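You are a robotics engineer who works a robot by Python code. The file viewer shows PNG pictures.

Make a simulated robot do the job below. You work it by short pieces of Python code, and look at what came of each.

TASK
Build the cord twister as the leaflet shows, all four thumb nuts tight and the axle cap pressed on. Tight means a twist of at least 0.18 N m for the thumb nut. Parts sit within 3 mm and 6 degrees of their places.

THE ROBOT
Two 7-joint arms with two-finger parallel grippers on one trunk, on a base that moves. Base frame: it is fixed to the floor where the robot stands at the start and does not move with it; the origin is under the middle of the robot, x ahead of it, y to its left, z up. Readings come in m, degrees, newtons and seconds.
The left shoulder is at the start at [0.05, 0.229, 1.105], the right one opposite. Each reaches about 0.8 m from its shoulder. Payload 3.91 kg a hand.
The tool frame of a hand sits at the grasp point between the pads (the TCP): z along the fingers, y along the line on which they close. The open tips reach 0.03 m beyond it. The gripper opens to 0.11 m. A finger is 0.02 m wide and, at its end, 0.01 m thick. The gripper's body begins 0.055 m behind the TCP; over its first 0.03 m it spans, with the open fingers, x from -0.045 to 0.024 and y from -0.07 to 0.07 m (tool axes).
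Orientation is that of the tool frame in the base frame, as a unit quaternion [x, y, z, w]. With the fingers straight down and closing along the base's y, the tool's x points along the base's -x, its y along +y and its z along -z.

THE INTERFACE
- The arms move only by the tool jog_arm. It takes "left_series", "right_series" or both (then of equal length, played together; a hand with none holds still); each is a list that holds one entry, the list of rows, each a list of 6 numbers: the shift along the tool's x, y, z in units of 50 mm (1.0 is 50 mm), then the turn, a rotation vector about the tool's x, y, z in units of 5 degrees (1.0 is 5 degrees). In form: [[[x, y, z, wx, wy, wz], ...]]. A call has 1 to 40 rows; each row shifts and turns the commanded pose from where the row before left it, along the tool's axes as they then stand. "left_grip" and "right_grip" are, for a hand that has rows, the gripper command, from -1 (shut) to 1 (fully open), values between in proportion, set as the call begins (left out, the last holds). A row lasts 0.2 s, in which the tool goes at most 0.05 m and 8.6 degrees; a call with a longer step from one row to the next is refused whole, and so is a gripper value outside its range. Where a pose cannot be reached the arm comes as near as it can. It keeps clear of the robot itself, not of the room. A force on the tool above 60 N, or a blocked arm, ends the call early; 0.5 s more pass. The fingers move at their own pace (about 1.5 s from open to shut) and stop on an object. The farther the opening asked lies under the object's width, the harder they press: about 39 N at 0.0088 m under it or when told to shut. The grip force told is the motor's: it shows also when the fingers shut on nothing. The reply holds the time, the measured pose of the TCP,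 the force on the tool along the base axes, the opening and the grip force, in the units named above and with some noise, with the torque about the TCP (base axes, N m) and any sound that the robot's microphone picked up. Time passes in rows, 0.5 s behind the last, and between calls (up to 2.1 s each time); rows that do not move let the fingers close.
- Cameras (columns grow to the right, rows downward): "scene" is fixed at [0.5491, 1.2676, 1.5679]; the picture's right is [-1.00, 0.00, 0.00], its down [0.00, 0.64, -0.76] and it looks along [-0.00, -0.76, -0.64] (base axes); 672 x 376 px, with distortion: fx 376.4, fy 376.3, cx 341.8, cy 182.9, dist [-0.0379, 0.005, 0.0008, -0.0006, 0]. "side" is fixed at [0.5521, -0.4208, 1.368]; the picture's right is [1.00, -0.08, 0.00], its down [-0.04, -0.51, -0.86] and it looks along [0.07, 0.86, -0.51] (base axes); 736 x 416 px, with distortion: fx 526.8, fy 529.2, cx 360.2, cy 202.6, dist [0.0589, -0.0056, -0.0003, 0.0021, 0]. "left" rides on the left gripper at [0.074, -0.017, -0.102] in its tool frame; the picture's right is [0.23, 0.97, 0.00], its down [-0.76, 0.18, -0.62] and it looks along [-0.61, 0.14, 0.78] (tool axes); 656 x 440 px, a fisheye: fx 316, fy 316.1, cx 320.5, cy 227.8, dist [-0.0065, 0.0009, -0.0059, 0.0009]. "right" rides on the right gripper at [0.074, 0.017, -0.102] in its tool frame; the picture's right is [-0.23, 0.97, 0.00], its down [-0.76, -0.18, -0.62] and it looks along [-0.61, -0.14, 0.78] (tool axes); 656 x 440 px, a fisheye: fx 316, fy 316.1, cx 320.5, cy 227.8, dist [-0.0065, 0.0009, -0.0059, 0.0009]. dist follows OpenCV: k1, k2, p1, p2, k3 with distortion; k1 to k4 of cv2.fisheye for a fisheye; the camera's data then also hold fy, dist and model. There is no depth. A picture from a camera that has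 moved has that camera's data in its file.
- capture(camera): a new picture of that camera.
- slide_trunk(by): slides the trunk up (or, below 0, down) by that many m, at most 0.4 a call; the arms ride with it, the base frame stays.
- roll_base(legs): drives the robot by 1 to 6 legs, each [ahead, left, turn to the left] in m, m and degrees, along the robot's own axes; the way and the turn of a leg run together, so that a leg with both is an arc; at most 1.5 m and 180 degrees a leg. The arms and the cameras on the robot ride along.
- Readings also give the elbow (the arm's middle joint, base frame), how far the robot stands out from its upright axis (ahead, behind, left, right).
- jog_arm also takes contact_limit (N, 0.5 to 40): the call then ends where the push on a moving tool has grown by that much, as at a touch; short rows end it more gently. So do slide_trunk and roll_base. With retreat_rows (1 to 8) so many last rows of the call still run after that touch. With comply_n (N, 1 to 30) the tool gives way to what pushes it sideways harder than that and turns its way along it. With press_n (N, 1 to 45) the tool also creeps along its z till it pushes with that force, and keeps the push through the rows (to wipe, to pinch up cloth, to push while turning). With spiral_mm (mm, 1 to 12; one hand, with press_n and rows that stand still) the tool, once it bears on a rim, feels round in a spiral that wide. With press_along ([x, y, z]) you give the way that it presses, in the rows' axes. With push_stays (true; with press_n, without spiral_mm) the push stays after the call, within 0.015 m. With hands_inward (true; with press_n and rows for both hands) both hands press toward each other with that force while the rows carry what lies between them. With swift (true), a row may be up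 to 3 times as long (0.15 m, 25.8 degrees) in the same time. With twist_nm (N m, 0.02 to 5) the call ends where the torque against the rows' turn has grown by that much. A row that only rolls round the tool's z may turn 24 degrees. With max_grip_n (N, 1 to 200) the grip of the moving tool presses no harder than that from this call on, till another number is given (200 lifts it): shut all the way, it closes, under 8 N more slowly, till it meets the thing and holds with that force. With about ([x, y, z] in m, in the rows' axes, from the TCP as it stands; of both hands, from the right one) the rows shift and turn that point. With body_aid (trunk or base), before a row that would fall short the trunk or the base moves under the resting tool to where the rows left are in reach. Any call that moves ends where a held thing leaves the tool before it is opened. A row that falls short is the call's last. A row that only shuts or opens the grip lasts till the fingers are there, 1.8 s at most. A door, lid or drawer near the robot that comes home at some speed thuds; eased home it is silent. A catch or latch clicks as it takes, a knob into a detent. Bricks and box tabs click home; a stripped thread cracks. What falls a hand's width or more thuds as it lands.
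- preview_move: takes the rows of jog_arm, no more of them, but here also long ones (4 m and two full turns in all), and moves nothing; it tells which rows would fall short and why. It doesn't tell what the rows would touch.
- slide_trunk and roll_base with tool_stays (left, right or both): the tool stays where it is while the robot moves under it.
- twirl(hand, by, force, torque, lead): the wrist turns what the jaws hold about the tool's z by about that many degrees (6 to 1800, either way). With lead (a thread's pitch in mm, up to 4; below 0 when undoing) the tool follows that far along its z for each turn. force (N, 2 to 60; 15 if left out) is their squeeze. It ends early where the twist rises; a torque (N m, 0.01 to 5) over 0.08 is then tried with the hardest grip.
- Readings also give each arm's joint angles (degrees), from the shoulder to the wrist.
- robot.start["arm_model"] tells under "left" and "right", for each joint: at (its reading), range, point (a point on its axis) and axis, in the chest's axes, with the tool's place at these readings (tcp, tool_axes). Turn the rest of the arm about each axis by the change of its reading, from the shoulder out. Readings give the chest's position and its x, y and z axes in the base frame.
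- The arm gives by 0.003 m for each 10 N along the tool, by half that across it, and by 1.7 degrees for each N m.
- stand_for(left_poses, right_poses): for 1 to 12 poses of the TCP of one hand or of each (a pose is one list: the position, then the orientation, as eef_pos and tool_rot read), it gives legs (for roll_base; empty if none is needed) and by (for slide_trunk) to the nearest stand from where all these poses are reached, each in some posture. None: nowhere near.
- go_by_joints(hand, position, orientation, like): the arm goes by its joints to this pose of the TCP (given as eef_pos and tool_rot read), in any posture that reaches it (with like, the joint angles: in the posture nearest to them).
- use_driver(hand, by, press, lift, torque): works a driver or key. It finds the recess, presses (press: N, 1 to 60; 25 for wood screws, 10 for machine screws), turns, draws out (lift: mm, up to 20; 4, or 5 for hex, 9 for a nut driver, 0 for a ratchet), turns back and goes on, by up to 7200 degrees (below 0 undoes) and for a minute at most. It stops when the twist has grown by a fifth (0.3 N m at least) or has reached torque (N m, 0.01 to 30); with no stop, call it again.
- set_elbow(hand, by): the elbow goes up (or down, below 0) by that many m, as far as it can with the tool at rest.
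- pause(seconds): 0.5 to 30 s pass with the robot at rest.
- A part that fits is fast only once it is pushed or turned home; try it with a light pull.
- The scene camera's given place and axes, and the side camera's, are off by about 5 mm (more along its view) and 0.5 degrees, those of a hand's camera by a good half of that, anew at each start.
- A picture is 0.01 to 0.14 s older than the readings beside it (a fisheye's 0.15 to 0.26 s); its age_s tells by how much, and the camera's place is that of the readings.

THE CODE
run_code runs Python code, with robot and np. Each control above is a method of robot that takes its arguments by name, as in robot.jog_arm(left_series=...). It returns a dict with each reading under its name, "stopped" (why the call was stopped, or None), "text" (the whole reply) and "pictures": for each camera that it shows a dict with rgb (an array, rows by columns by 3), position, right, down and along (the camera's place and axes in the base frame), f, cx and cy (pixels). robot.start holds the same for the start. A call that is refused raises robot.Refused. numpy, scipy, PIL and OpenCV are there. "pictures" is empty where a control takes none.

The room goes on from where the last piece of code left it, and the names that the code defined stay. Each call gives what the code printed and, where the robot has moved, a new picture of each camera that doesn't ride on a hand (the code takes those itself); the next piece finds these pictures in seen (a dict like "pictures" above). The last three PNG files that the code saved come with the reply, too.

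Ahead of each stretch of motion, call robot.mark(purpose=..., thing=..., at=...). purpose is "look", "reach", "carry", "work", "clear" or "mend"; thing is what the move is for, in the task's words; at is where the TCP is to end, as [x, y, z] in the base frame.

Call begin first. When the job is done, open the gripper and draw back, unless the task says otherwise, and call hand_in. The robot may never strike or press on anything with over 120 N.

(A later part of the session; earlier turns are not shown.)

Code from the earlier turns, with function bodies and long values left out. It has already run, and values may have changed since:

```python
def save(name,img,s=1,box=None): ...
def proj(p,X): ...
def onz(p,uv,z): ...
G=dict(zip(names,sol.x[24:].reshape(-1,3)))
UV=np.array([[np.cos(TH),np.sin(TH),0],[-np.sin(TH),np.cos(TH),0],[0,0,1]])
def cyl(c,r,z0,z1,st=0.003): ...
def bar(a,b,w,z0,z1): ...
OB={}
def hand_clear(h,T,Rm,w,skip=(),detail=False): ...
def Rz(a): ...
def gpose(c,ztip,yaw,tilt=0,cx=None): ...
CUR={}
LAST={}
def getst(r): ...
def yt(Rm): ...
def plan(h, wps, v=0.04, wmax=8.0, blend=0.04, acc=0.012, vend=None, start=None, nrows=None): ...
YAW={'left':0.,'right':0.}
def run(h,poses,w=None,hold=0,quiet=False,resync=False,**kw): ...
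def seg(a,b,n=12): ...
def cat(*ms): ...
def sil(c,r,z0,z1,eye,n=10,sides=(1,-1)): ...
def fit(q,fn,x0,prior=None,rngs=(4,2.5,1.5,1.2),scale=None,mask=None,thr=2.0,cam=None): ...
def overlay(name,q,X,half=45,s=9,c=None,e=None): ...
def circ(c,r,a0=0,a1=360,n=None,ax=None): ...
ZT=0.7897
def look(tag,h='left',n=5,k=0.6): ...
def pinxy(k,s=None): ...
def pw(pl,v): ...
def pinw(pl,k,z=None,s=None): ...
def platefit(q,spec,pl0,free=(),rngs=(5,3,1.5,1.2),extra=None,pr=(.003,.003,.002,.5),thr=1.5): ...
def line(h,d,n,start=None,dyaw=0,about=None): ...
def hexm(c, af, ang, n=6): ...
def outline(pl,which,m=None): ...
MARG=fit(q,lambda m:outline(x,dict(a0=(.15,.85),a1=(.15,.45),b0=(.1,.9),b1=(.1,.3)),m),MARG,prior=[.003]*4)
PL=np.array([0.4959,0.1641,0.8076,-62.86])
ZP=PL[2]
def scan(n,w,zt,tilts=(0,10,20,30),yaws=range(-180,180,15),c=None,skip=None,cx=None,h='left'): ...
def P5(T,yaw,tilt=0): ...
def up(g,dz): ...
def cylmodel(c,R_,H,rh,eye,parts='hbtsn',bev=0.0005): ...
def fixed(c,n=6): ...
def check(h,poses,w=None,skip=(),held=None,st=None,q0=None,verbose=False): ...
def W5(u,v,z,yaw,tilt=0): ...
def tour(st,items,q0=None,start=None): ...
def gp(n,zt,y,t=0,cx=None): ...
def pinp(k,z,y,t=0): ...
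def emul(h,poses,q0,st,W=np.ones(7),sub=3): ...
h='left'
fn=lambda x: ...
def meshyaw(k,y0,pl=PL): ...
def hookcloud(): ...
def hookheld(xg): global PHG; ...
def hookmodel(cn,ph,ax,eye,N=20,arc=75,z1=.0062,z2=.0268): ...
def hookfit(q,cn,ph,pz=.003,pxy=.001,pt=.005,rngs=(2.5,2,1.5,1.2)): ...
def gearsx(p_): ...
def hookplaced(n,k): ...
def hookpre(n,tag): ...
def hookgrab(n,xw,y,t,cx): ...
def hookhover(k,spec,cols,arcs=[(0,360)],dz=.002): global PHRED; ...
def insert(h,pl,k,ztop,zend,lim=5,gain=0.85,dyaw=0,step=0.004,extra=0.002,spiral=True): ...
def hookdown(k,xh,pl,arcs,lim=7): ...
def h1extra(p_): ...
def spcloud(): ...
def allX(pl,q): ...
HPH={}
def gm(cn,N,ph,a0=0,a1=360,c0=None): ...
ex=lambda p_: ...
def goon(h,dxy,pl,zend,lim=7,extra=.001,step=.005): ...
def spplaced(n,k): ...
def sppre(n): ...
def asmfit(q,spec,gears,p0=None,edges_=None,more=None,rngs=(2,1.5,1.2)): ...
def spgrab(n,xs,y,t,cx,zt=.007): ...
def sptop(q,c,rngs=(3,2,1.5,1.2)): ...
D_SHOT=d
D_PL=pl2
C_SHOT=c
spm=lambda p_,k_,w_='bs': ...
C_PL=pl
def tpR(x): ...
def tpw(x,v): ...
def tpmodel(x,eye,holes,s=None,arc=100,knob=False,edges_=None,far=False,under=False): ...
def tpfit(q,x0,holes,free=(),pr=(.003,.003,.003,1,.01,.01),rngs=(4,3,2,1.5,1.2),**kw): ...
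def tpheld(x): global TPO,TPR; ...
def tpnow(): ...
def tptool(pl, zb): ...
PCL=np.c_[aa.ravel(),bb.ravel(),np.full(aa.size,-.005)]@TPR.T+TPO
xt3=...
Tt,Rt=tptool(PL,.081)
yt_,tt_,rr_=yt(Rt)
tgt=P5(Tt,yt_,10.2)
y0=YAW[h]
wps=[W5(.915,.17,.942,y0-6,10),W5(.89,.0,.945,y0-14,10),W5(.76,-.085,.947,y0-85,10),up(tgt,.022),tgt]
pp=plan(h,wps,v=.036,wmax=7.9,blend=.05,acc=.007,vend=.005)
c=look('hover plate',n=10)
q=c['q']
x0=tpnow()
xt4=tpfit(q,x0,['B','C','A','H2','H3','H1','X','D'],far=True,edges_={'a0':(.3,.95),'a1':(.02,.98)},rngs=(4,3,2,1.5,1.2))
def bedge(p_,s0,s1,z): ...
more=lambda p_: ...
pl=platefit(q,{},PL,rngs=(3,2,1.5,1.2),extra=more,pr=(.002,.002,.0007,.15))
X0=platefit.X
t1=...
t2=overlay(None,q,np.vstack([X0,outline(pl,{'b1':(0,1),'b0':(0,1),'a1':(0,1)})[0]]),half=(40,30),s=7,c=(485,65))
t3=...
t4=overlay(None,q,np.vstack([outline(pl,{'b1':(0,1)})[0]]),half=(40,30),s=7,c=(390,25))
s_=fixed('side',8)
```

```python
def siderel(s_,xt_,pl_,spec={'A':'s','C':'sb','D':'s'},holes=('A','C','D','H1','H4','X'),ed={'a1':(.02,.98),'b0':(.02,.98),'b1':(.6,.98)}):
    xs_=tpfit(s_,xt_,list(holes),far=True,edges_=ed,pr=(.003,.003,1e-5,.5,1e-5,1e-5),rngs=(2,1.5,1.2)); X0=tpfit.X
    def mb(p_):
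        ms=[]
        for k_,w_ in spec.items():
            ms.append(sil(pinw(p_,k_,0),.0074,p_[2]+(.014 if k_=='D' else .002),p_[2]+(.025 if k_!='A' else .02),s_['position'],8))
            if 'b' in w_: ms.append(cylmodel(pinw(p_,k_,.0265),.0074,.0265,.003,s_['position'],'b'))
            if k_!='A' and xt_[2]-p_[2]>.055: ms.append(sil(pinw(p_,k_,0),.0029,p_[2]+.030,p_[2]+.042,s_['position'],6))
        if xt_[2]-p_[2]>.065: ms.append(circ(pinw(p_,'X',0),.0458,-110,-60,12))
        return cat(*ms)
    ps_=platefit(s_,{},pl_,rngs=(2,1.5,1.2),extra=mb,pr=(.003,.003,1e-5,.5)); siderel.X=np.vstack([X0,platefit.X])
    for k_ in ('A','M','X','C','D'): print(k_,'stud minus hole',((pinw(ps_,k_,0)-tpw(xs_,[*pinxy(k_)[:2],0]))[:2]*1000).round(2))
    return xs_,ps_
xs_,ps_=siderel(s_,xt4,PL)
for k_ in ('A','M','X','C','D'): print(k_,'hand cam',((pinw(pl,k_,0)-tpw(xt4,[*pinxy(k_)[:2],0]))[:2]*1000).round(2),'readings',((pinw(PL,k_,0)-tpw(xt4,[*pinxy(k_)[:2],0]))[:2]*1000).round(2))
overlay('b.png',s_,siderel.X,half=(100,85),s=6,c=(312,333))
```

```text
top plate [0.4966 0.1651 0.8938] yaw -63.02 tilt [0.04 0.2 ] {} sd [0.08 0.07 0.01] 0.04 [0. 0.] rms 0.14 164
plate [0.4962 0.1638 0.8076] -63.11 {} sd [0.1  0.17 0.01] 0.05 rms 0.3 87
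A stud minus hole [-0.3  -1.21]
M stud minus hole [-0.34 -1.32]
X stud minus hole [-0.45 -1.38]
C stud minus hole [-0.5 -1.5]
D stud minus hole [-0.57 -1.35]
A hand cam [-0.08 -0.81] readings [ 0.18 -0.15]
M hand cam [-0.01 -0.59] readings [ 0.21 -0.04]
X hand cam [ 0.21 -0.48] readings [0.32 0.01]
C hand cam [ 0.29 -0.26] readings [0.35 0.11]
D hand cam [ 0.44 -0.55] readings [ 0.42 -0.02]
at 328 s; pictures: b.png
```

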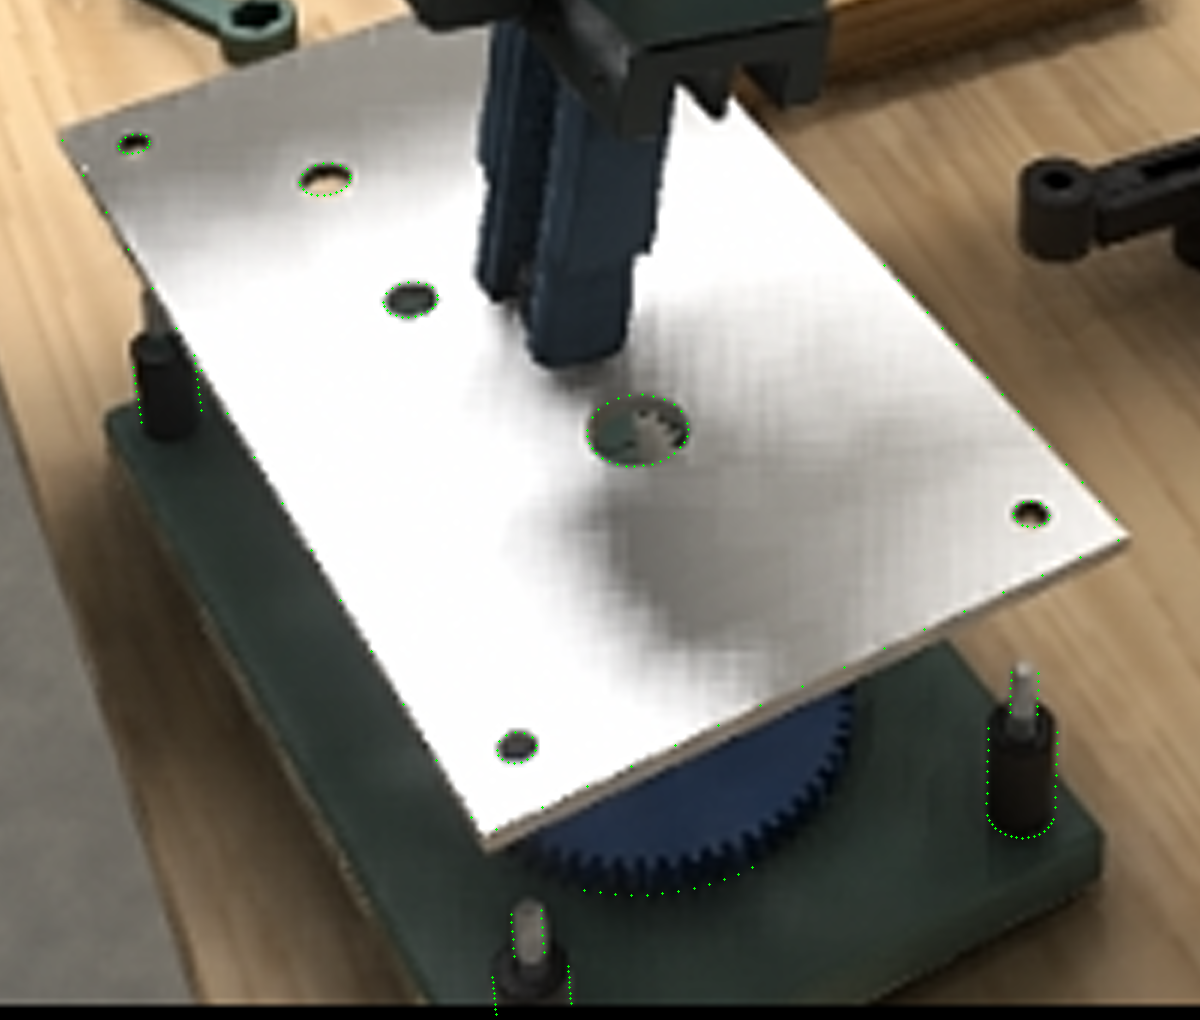

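```python
tpheld(xt4); zb=xt4[2]-.005-PL[2]; print(zb)
p=line(h,[-.0001,-.0006,-.006],1); p+=line(h,[0,0,-(zb-.006-.047)],7,p[-1])
r=run(h,p,hold=2,contact_limit=3)
c=look('plate over hooks',n=12); q=c['q']; x0=tpnow()
xt5=tpfit(q,x0,['B','C','A','D'],far=True,edges_={'a0':(.3,.95),'a1':(.02,.98)},rngs=(2,1.5,1.2),pr=(.0003,.0003,.0003,.1,.002,.002)); print((xt5[:3]-x0[:3])*1000,xt5[3]-x0[3],np.degrees(xt5[4:6]-x0[4:6]),'zb',(xt5[2]-.005-PL[2])*1000)
save('b.png',c['rgb'],2)
def tiles(q,X,pts,half=26,s=8,gain=1.3,cols=3):
    ts=[np.clip(overlay(None,q,X,half=(half,half),s=s,c=proj(q,np.asarray(p_)[None])[0])*gain,0,255).astype(np.uint8) for p_ in pts]
    while len(ts)%cols: ts.append(ts[0]*0)
    return np.vstack([np.hstack(ts[i:i+cols]) for i in range(0,len(ts),cols)])
X=np.vstack([circ(pinw(PL,k_,.0444),.005)[0] for k_ in ('H1','H2','H3','H4')]+[circ(pinw(PL,'X',.074),.002)[0],circ(pinw(PL,'X',.052),.009)[0],hexm(pinw(PL,'X',.064),.014,30.8)[0]]+[circ(pinw(PL,k_,.043),.002)[0] for k_ in 'ABCD'])
save('a.png',tiles(q,X,[pinw(PL,k_,.052) for k_ in ('B','H2','H3','H1','X','C')]))
```

```text
0.08115897953595341
t329.8 l [0.5206 0.1235 0.8927] ytr [-152.8   10.4    0.1] err [-0.3  1.   1.1] F [-0.2, 0.3, -4.8] M [-0.05, -0.01, -0.02] w 0.0153 38.7 q [60.6, 58.6, -88.3, 110.2, 75.8, -67.5, -55.7] phi 88.0 stop: None
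   >> left joints allow a turn about the tool's z of: [110.0, -230.0]
   >> stops so far: 1
top plate [0.4954 0.1638 0.8598] yaw -62.98 tilt [-0.01  0.26] {} sd [0.07 0.07 0.06] 0.03 [0.04 0.04] rms 0.15 92
[ 0.118  -0.1303 -0.0256] -0.03195352281413477 [-0.0171  0.0445] zb 47.248514318469105
at 330 s; pictures: scene, side, b.png, a.png
```

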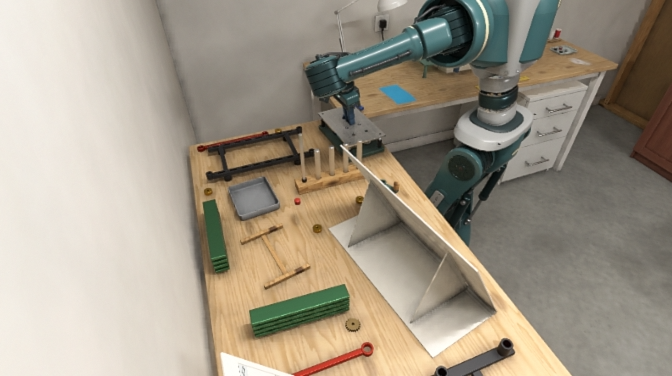

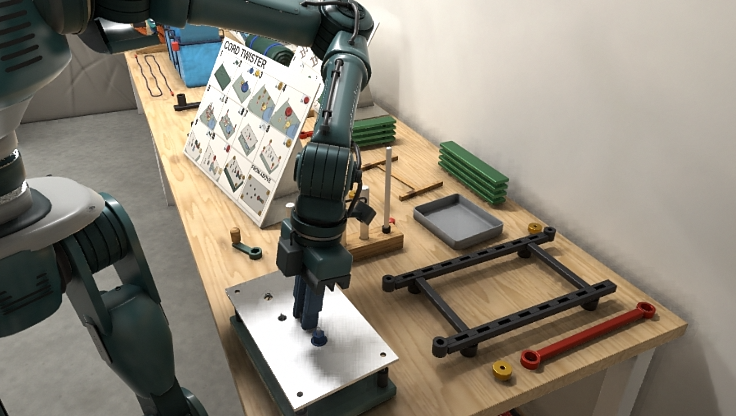

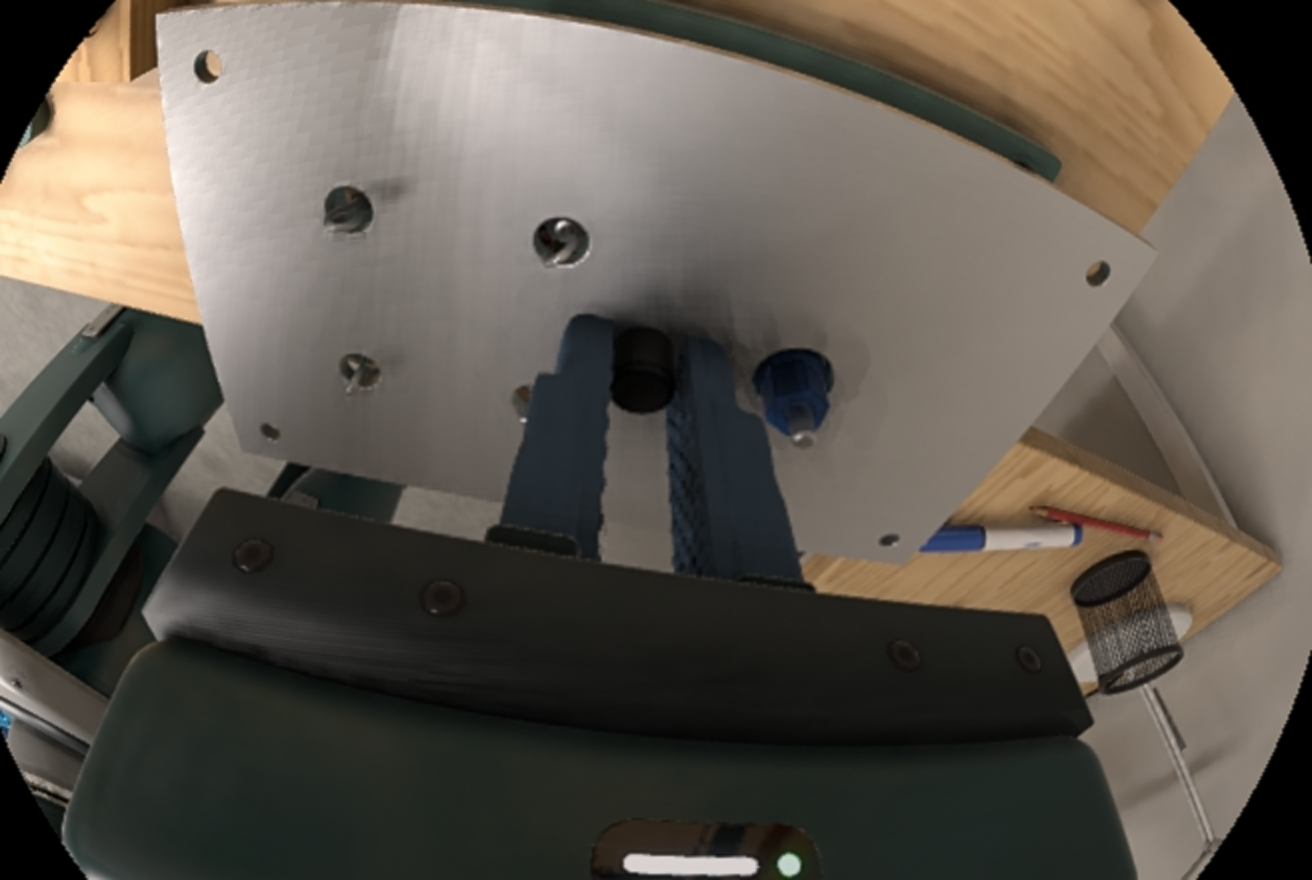

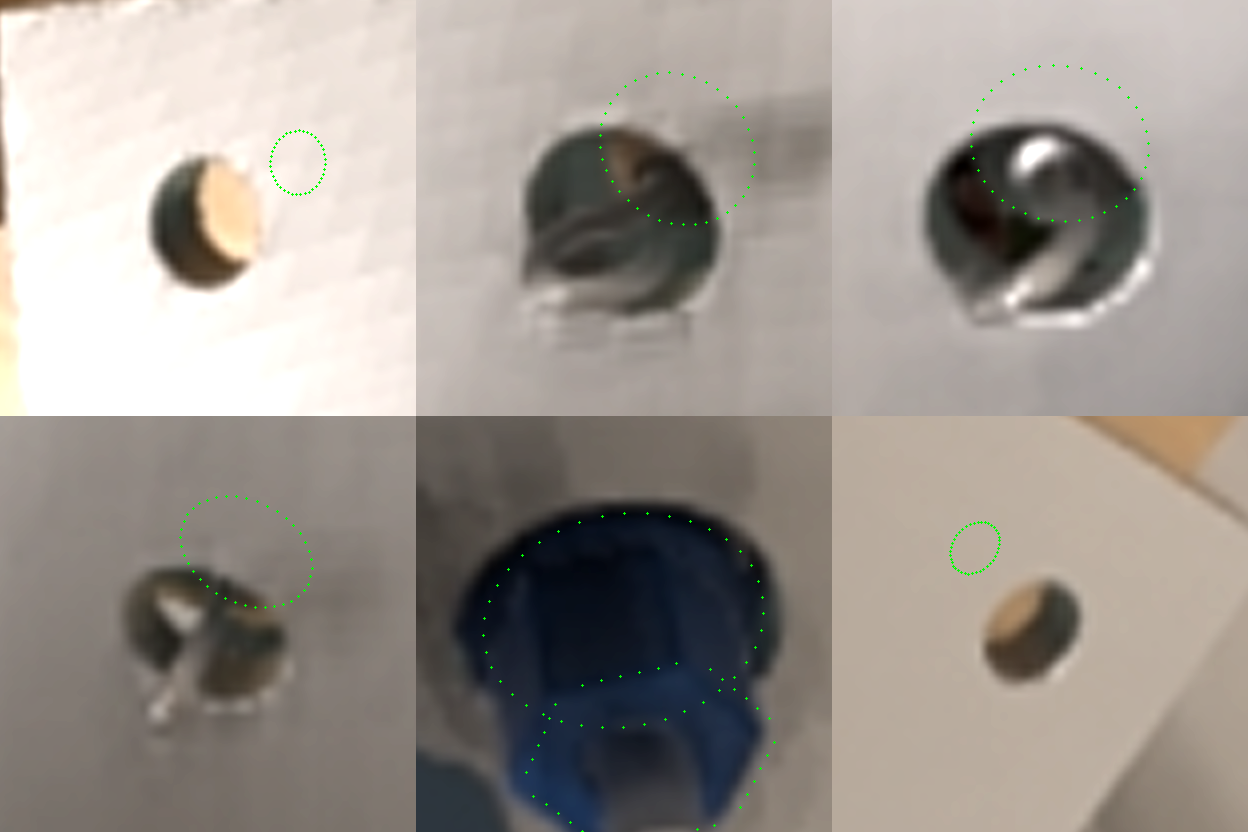

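```python
def hexax(p_,eye,zh,ang,za,af=.014,ra=.0022):
    return cat(hexm(pinw(p_,'X',zh),af,ang,5),circ(pinw(p_,'X',za),ra,n=16),sil(pinw(p_,'X',0),.0029,p_[2]+zh+.002,p_[2]+za-.002,eye,4))
ts=[]
for sh_,pl_ in ((D_SHOT,D_PL),(C_SHOT,C_PL)):
    qq_=sh_['q']; fn=lambda x:hexax(pl_+[x[5],x[6],0,0],qq_['position'],x[0],x[1],x[2],x[3],x[4])
    xx=fit(qq_,fn,[.064,30.8,.074,.014,.0022,0,0],prior=[.002,2,.002,.0005,.0004,.0003,.0003],rngs=(3,2,1.5,1.2),thr=1.2); print((xx*[1000,1,1000,1000,1000,1000,1000]).round(2),fit.rms)
    ts.append(overlay(None,qq_,fn(xx)[0],half=(30,30),s=7))
fn=lambda x:hexax(PL+[x[0],x[1],x[2],0],q['position'],.064,30.8,.074)
xx=fit(q,fn,[0,0,0],prior=[.002,.002,.0005],rngs=(4,3,2,1.5,1.2),thr=1.2); print(xx*1000,fit.rms)
ts.append(overlay(None,q,fn(xx)[0],half=(30,30),s=7)); save('a.png',np.clip(np.hstack(ts)*1.5,0,255).astype(np.uint8))
s_=fixed('side',10); save('b.png',s_['rgb'],6,box=(212,260,412,416))
```

```text
[64.27 29.77 73.65 14.05  2.19  0.24 -0.18] 0.2681316650674557
[64.15 30.48 73.08 13.19  2.05  0.17  0.27] 0.14249330257091614
[-0.828   0.2587 -0.1906] 0.4461831854007082
at 330 s; pictures: a.png, b.png
```

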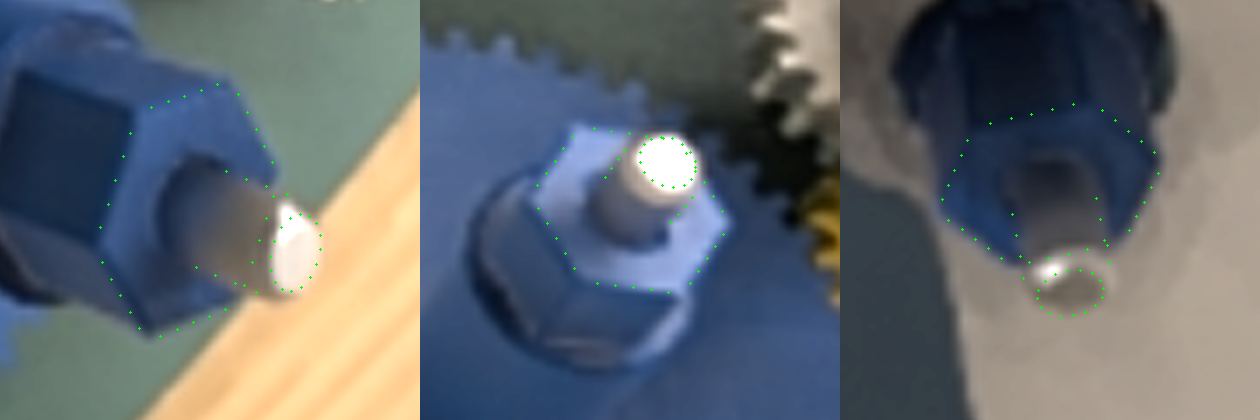

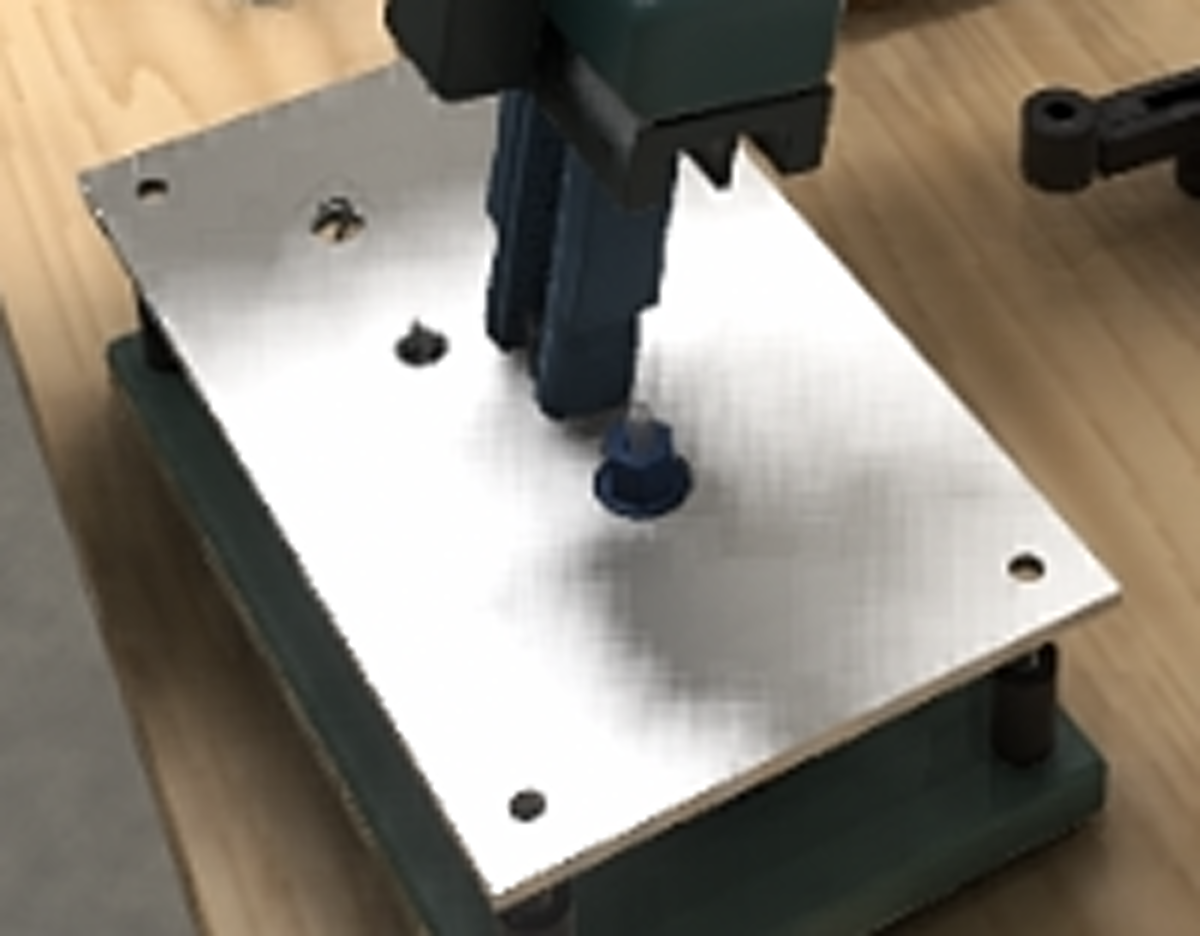

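```python
fn=lambda x:hexax(PL+[x[0],x[1],x[2],0],q['position'],.0642,30.3,.0735,.0137,.0021)
xx=fit(q,fn,xx,prior=[.002,.002,.0007],rngs=(2,1.5,1.2),thr=1.2); print(xx*1000,fit.rms)
hx=pinw(PL+[xx[0],xx[1],0,0],'X',0); xt6=tpfit(q,xt5,['B','C','A','D','X','H3','H2'],arc=70,edges_={'a0':(.3,.95),'a1':(.02,.98)},rngs=(1.5,1.2),pr=(.0003,.0003,.0003,.1,.002,.002))
Rp=Rz(np.radians(PL[3])); print('hex minus hole (a,b)',(Rp.T@(hx-tpw(xt6,[.087,0,0])))[:2]*1000)
# direction of the base's long edge and of the plate's own lower edge, same picture
def edgefit(pl_,b0,z,s0,s1):
    fn=lambda x:seg(pw(pl_,[s0,b0+x[0],z]),pw(pl_,[s1,b0+x[1],z]),40); x=fit(q,fn,[0,0],prior=[.003,.003],rngs=(3,2,1.5,1.2)); print('edge b',((b0+x)*1000).round(2),'dir',round(pl_[3]+np.degrees((x[1]-x[0])/(s1-s0)),2),fit.rms,fit.n); return fn(x)[0]
X1=edgefit(PL,.072,-.015,.07,.16); X2=edgefit(np.r_[xt6[:4]],.072,-.005,.05,.14)
xs_,ps_=siderel(s_,xt6,PL,spec={'C':'sb','D':'s'},holes=('A','C','D'))
overlay('b.png',s_,siderel.X,half=(100,85),s=6,c=(312,333))
overlay('a.png',q,np.vstack([X1,X2]),half=(120,55),s=5,c=(430,55))
```

```text
[-0.7197  0.3905  0.1509] 0.2700806855498905
top plate [0.4953 0.1638 0.8598] yaw -62.97 tilt [-0.06  0.23] {} sd [0.04 0.04 0.05] 0.03 [0.04 0.03] rms 0.11 120
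hex minus hole (a,b) [-0.6456  0.3492]
edge b [69.32 71.52] dir -61.46 0.39600442472816005 40
edge b [71.93 72.04] dir -62.9 0.0720125964513523 34
top plate [0.4959 0.1644 0.8598] yaw -63.02 tilt [-0.06  0.23] {} sd [0.1  0.09 0.01] 0.05 [0. 0.] rms 0.12 93
plate [0.4962 0.1642 0.8076] -63.26 {} sd [0.56 0.59 0.01] 0.26 rms 0.25 38
A stud minus hole [0.47 0.22]
M stud minus hole [ 0.36 -0.12]
X stud minus hole [ 0.02 -0.29]
C stud minus hole [-0.1  -0.63]
D stud minus hole [-0.33 -0.19]
at 330 s; pictures: b.png, a.png
```

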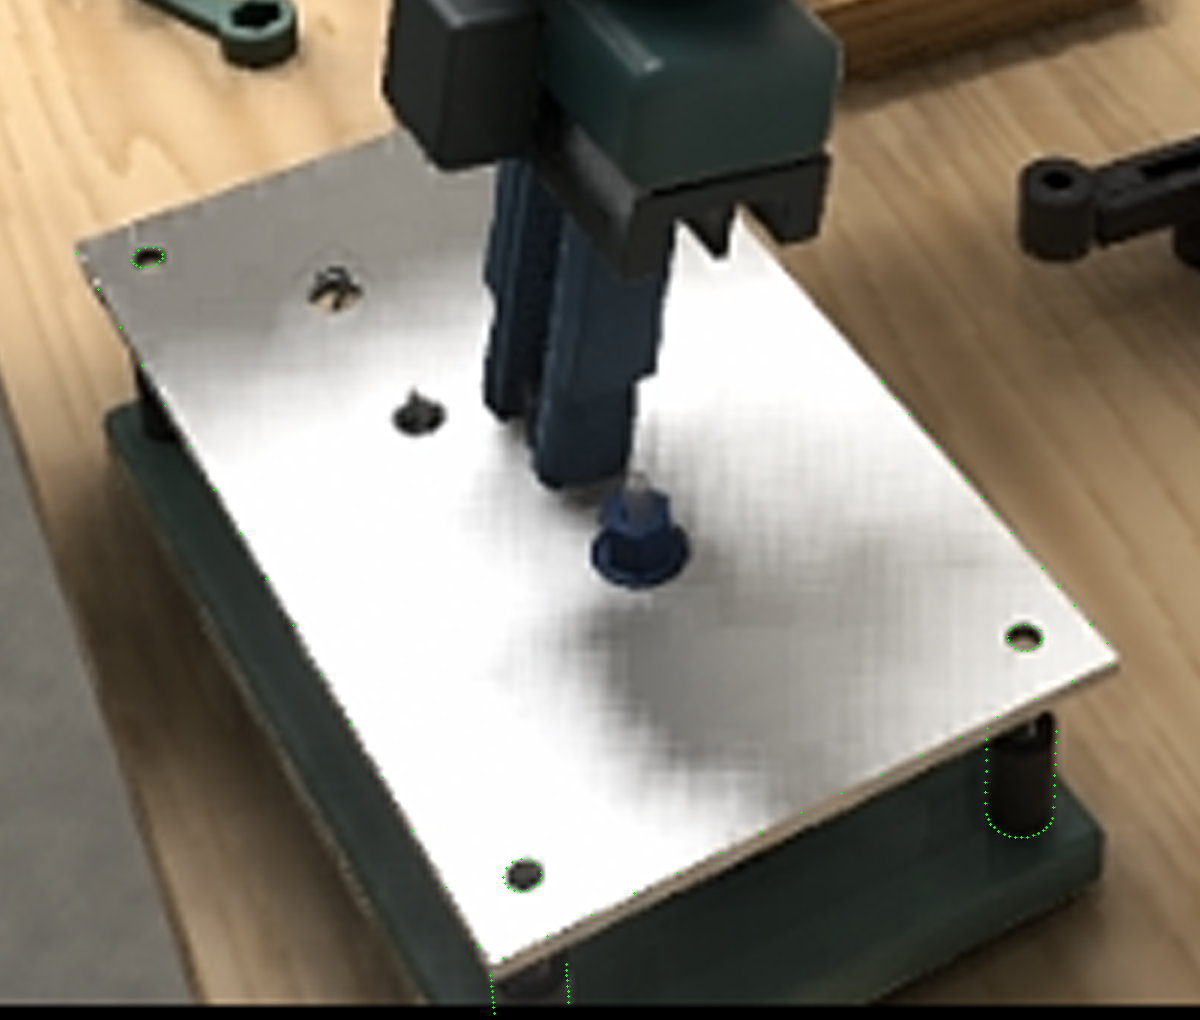

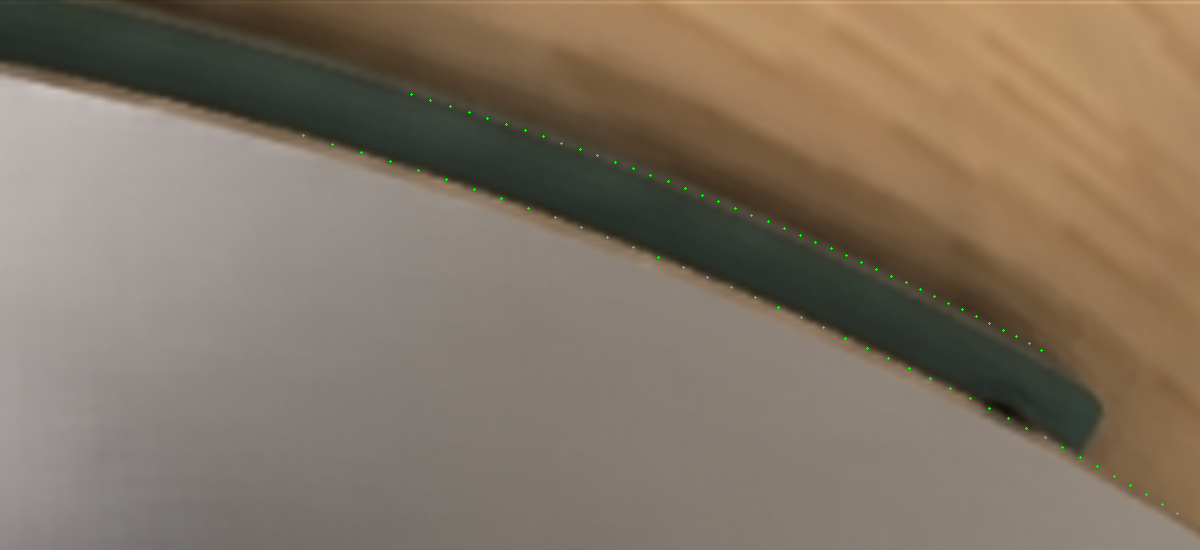

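```python
tpheld(xt6); zb=xt6[2]-.005-PL[2]
dxy=Rp@[-.00045,.00015,0]
p=line(h,dxy+[0,0,-.002],1); p+=line(h,[0,0,-.005],3,p[-1]); p+=line(h,[0,0,-(zb-.007-.0250)],4,p[-1])
r=run(h,p,contact_limit=5)
c=look('plate down',n=8); q=c['q']; x0=tpnow()
xt7=tpfit(q,x0,['B','C','A','D'],arc=70,edges_={'a0':(.3,.95),'a1':(.02,.98)},rngs=(3,2,1.5,1.2),pr=(.001,.001,.001,.3,.01,.01)); print((xt7[:3]-x0[:3])*1000,xt7[3]-x0[3],np.degrees(xt7[4:6]-x0[4:6]),'zb',(xt7[2]-.005-PL[2])*1000)
save('b.png',c['rgb'],2)
```

```text
t331.8 l [0.5208 0.1229 0.8708] ytr [-152.8   10.3    0.2] err [ 0.3 -0.5  1.1] F [-0.1, -0.5, -2.5] M [-0.09, -0.08, 0.04] w 0.0153 39.2 q [59.6, 57.2, -90.6, 107.6, 74.3, -64.4, -56.1] phi 87.0 stop: None
   >> left joints allow a turn about the tool's z of: [110.0, -230.0]
   >> stops so far: 1
top plate [0.4948 0.1642 0.8379] yaw -62.89 tilt [0.05 0.05] {} sd [0.09 0.1  0.07] 0.03 [0.05 0.06] rms 0.18 69
[-0.1095  0.0671 -0.2198] 0.09086210945958584 [ 0.104  -0.0936] zb 25.329982212357717
at 332 s; pictures: scene, side, b.png
```

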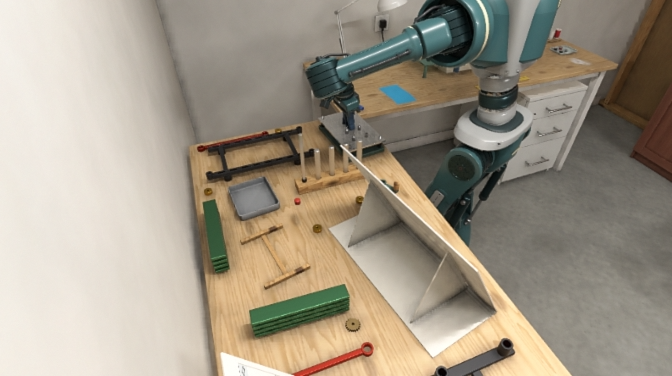

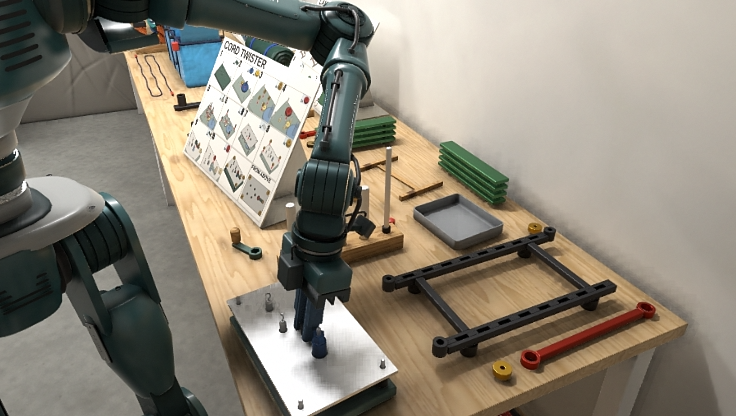

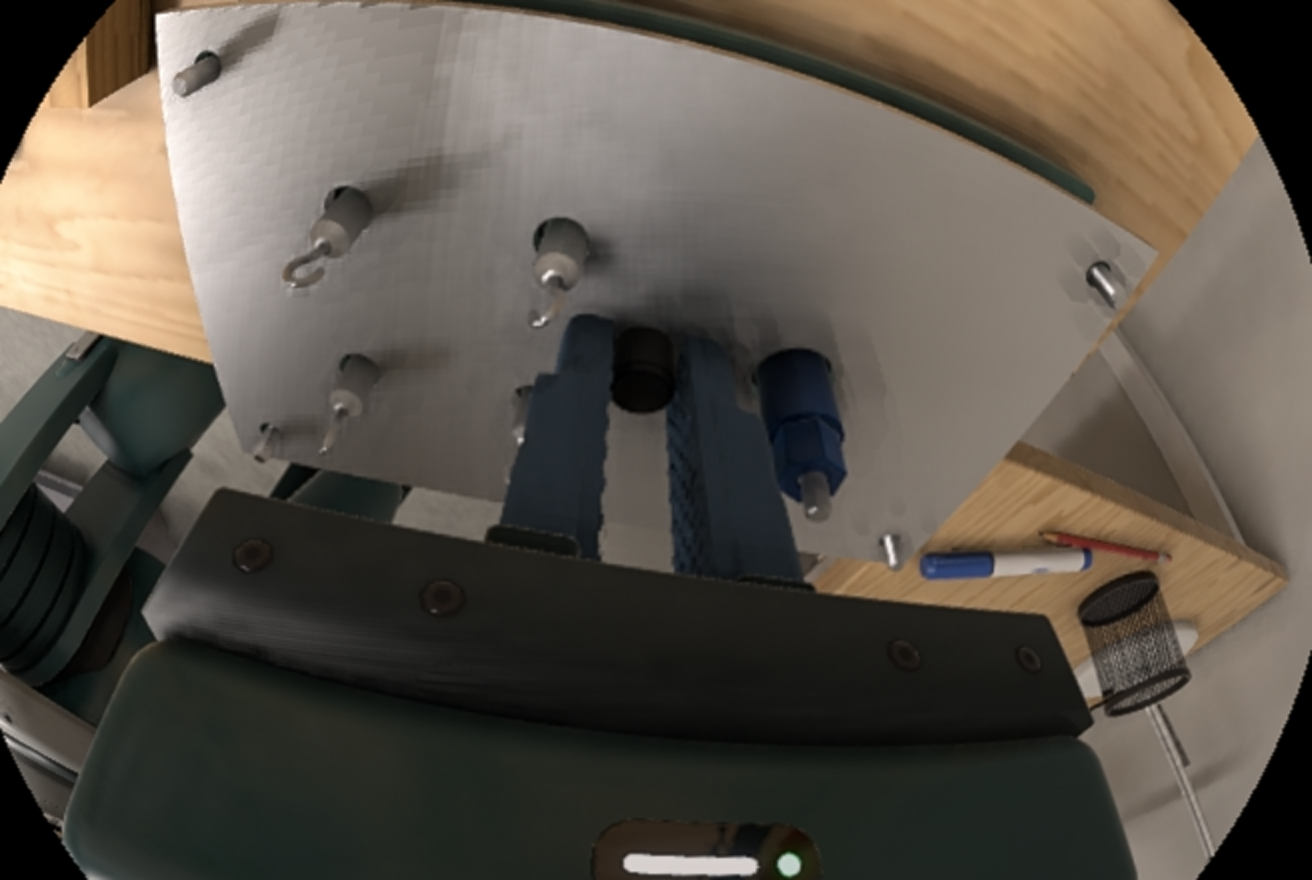

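```python
ZTP=ZP+.0312
aa,bb=np.meshgrid(np.linspace(-.075,.165,81),np.linspace(-.072,.072,49)); OB['top']=pw(PL,np.c_[aa.ravel(),bb.ravel(),np.full(aa.size,.0312)])
OB['knob']=cyl(pw(PL,[.048,0,0]),.008,ZTP,ZTP+.014)
for n in ('base','yel','red','co1','co2','co3','co4','sp1','sp2','sp3','sp4','pinI','pinM'): OB.pop(n,None)
for n,k_ in (('g1','H4'),('g2','H3'),('g3','H2'),('g4','H1')): OB[n]=cyl(pinw(PL,k_),.0055,ZTP,ZP+.063)
OB['blue']=cyl(pinw(PL,'X'),.0092,ZTP,ZP+.064)
sc_=fixed('scene',6); sd_=fixed('side',6)
# the wooden rest of the plate
ends=[onz(sc_,np.array(v,float),ZT+.012) for v in ((242,243),(283,227),(265,286),(309,267))]; print(np.round(ends,3))
OB['rest']=np.vstack([bar(ends[0],ends[1],.016,ZT,ZT+.012),bar(ends[2],ends[3],.016,ZT,ZT+.012)])
for n in ('nut1','nut2','nut3','nut4'):
    print(UV@G[n][:3]); scan(n,.036,ZT+.002,tilts=(-10,0,10,20,30),yaws=range(-180,180,15),cx=0)
```

```text
[[0.805 0.62  0.802]
 [0.705 0.563 0.802]
 [0.725 0.75  0.802]
 [0.625 0.696 0.802]]
[0.6259 0.2394 0.8012]
nut1      -180 -165 -150 -135 -120 -105  -90  -75  -60  -45  -30  -15    0   15   30   45   60   75   90  105  120  135  150  165
  tilt -10  -10   -8   -5   -2  -13  -17   -9    0   13   23   17   12    3   -4   -7  -12  -14  -13  -10  -11  -12   -8  -10  -14
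  tilt  0   -9   -7   -7   -6   -5   -9  -16   -9    6    1    2   -3   -9   -7   -7   -6   -5    0   -2   -2    0   -3   -1   -3
  tilt 10    3   -4   -7  -12  -14  -13  -10  -18  -12   -5  -10  -14  -10   -8   -5   -1    7  -12   -6  -19  -16   -3    5   11
  tilt 20   21   13   -2  -21  -41  -45  -32  -25  -16  -15  -15  -11  -10   -5    1   10   14  -15   -9  -14  -18  -12   -7   16
  tilt 30   22   28   15    0  -13  -28  -47  -33  -19  -15  -15  -10   -6    0   10   16   13   -8   -7  -10  -11  -12   -7    6
[0.7732 0.3041 0.8007]
nut2      -180 -165 -150 -135 -120 -105  -90  -75  -60  -45  -30  -15    0   15   30   45   60   75   90  105  120  135  150  165
  tilt -10   -1   -4   -5   -2    4   12   21   30   38   36   37   28   24   29   31   39   49   50   44   36   28   19   11    4
  tilt  0   26   26   26   26   26   26   26   26   26   22   15   18   10   11   13   26   26   26   26   26   26   26   26   26
  tilt 10   73   68   61   53   49   50   44   36   28   19   -7   -2   -1   -4   -5   -2    4   12   21   30   38   45   60   68
  tilt 20   68   64   56   50   47   49   53   47   33   16  -10  -13  -24  -31  -33  -20   -1   17   17   19   38   49   55   63
  tilt 30   49   49   50   45   44   48   53   45   28   16  -11  -31  -43  -49  -44  -18    8   13    7    1   20   35   35   42
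[1.0414 0.0347 0.8007]
nut3      -180 -165 -150 -135 -120 -105  -90  -75  -60  -45  -30  -15    0   15   30   45   60   75   90  105  120  135  150  165
  tilt -10  -46  -41  -37  -32  -22   -7   -8  -10  -16  -25  -32  -39  -43  -46  -46  -43  -38  -31  -24  -15  -10  -23  -36  -44
  tilt  0  -67  -64  -60  -53  -40  -21  -15  -12  -13  -15  -14   -8   -8   -8   -8   -8   -9  -14  -15  -12  -13  -32  -50  -62
  tilt 10  -92  -91  -87  -78  -61  -37  -24  -15  -10   -8   -2    5    3    4    1    4    4   -3   -8  -10  -16  -43  -67  -84
  tilt 20 -114 -114 -110  -99  -79  -53  -35  -17   -7   -1    6    9    5    4    0   -2    4    5   -2   -8  -20  -52  -82 -103
  tilt 30 -131 -132 -128 -116  -94  -73  -48  -20   -5    4   14   11    7    4    0   -4   -2    2    2   -6  -24  -59  -93 -117
[ 0.756  -0.2138  0.803 ]
nut4      -180 -165 -150 -135 -120 -105  -90  -75  -60  -45  -30  -15    0   15   30   45   60   75   90  105  120  135  150  165
  tilt -10    0    1    2    4    7   10    9    9    9    8    9    5    3    2    0    0    0    3    8    9    9    6    1    0
  tilt  0    1    2    1    1    4    8    8    9    9    9    6    3    1    2    1    1    4    8    8    9    9    9    6    3
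  tilt 10    3    2    0    0    0    3    8    9    9    6    1    0    0    1    2    4    7   10    9    9    9    8    9    5
  tilt 20    4    3    0   -2   -2    0    2    9    7    0   -1   -3   -1    1    3    5   10   10    9    9    9    7    8    8
  tilt 30    6    3   -1   -4   -6   -4   -2    2    0   -4   -5   -5   -4    0    4    8   10   11    9    9    8    7    7    9
at 332 s; pictures: none, as the robot has not moved
```

```python
st=getst(LAST); qn=np.array(LAST['left_joint angles'])
for z in (1.235,1.22,1.205):
    s_=(st[0],st[1],st[2],z); print('z',z)
    T0=CUR[h][0]+[0,0,.06]; q0=emul(h,plan(h,[P5(T0+[0,0,st[3]-z],-152.8,10)]),qn,st)[-1][0]; s0=(T0,CUR[h][1])
    g=gp('nut4',.002,-65,0,0); print(' nut4',end=''); q1,s1=tour(s_,[('',[up(g,.08),g])],q0=q0,start=s0)
    m=pinp('C',.033,-65,0); print(' C',end=''); q2,s2=tour(s_,[('',[up(g,.08),up(m,.03),m])],q0=q1,start=s1)
    for y_,t_ in ((-22,20),(-25,27)):
        g=gp('nut3',.002,y_,t_,0); print(' nut3',y_,t_,end=''); q3,s3=tour(s_,[('',[up(m,.05),W5(.9,-.05,.92,y_,t_),up(g,.06),g])],q0=q2,start=s2)
    g=gp('nut2',.002,-70,0,0); print(' nut2',end=''); tour(s_,[('',[up(m,.05),W5(.88,-.03,.92,-70,0),W5(.88,.26,.92,-70,0),up(g,.06),g])],q0=q2,start=s2)
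    for y_,t_ in ((-57,0),(-48,-8)):
        g=gp('nut1',.002,y_,t_,0); print(' nut1',end=''); tour(s_,[('',[up(m,.06),W5(.60,.05,.975,-60,-10),W5(.625,.20,.975,y_,-10),up(g,.06),g])],q0=q2,start=s2)
    for k_ in 'ABD':
        mm=pinp(k_,.033,-65,0); print(' ',k_,end=''); tour(s_,[('',[up(m,.05),up(mm,.05),mm])],q0=q2,start=s2)
for y_ in (-66,-63,-60,-57,-54,-50): print(y_,hand_clear(h,*gpose(G['nut1'],ZT+.002,y_,0,0),.033,skip=('nut1',),detail=True))
for y_ in (-75,-65,-55): print(y_,hand_clear(h,*gpose(G['nut4'],ZT+.002,y_,0,0),.034,skip=('nut4',),detail=True))
```

```text
z 1.235
 nut4            arm  91@ 0/16 j4: 21 torso 228 short  0 q[66, 26, -82, 24, 83, -69, -22]
 C            arm 100@ 9/10 j4: 24 torso 319 short  0 q[66, 45, -87, 86, 74, -76, 24]
 nut3 -22 20            arm  44@17/18 j4:  6 torso 317 short 31 q[55, 52, -71, 8, 108, -50, -31]
 nut3 -25 27            arm  40@17/18 j4: 10 torso 317 short 18 q[51, 55, -70, 13, 117, -43, -39]
 nut2            arm   0@22/23 j3: 32 torso 317 short  0 q[52, 107, -114, 96, 101, -29, -44]
 nut1            arm  22@17/18 j4:  4 torso 216 short  0 q[64, 107, -127, 125, 48, -37, 25]
 nut1            arm  28@17/18 j4:  5 torso 217 short  0 q[58, 102, -119, 124, 59, -46, 31]
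  A            arm  60@10/11 j4:  6 torso  99 short  0 q[55, 60, -96, 135, 51, -78, 61]
  B            arm  62@ 9/10 j4: 14 torso 197 short  0 q[56, 78, -93, 127, 61, -67, 36]
  D            arm 102@ 0/ 8 j6: 31 torso 250 short  0 q[66, 34, -89, 93, 69, -79, 41]
z 1.22
 nut4            arm  84@ 0/16 j4: 27 torso 223 short  0 q[67, 29, -82, 30, 83, -71, -19]
 C            arm  91@ 9/10 j4: 29 torso 317 short  0 q[67, 45, -86, 88, 74, -77, 24]
 nut3 -22 20            arm  41@17/18 j4:  7 torso 315 short 25 q[58, 54, -90, 9, 124, -50, -31]
 nut3 -25 27            arm  33@17/18 j4:  8 torso 315 short 12 q[53, 55, -70, 10, 116, -45, -39]
 nut2            arm  -2@22/23 j2: 30 torso 315 short  0 q[56, 110, -114, 98, 98, -33, -44]
 nut1            arm  22@17/18 j4:  3 torso 213 short  0 q[67, 111, -127, 128, 52, -41, 20]
 nut1            arm  27@17/18 j4:  4 torso 214 short  0 q[61, 105, -119, 126, 60, -49, 28]
  A            arm  55@10/11 j4:  4 torso  94 short  0 q[57, 60, -95, 137, 53, -80, 61]
  B            arm  52@ 9/10 j4: 12 torso 194 short  0 q[58, 79, -92, 129, 63, -69, 36]
  D            arm  93@ 0/ 8 j6: 30 torso 248 short  0 q[67, 34, -88, 94, 70, -81, 42]
z 1.205
 nut4            arm  76@ 0/16 j4: 26 torso 219 short  0 q[68, 32, -82, 34, 83, -72, -17]
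 C            arm  82@ 9/10 j6: 33 torso 314 short  0 q[69, 46, -86, 89, 75, -79, 24]
 nut3 -22 20            arm  35@17/18 j4:  5 torso 313 short 20 q[58, 53, -72, 8, 106, -53, -31]
 nut3 -25 27            arm  30@17/18 j4:  8 torso 313 short  7 q[54, 56, -70, 11, 114, -46, -38]
 nut2            arm  -6@22/23 j2: 28 torso 314 short  0 q[60, 113, -114, 99, 96, -37, -44]
 nut1            arm  22@17/18 j4:  2 torso 210 short  0 q[70, 115, -126, 130, 55, -44, 16]
 nut1            arm  27@17/18 j4:  3 torso 211 short  0 q[64, 109, -119, 128, 62, -52, 25]
  A            arm  50@10/11 j4:  2 torso  91 short  0 q[59, 61, -94, 139, 56, -81, 62]
  B            arm  42@ 9/10 j4: 11 torso 192 short  0 q[60, 80, -91, 131, 65, -71, 35]
  D            arm  84@ 0/ 8 j6: 29 torso 246 short  0 q[69, 35, -88, 96, 71, -82, 42]
-66 [(-0.0015, 'leaflet'), (0.0645, 'crank'), (0.404, 'wall')]
-63 [(0.0017, 'leaflet'), (0.0644, 'crank'), (0.4029, 'wall')]
-60 [(0.0067, 'leaflet'), (0.0644, 'crank'), (0.402, 'wall')]
-57 [(0.008, 'leaflet'), (0.0645, 'crank'), (0.4012, 'wall')]
-54 [(0.0062, 'leaflet'), (0.0648, 'crank'), (0.0856, 'block'), (0.4005, 'wall')]
-50 [(0.004, 'leaflet'), (0.0654, 'crank'), (0.0797, 'block'), (0.3999, 'wall')]
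-75 [(0.0106, 'redbar'), (0.0241, 'frame'), (0.2725, 'wall')]
-65 [(0.0113, 'redbar'), (0.0237, 'frame'), (0.2735, 'wall')]
-55 [(0.0102, 'redbar'), (0.0183, 'frame'), (0.2706, 'wall')]
at 332 s; pictures: none, as the robot has not moved
```

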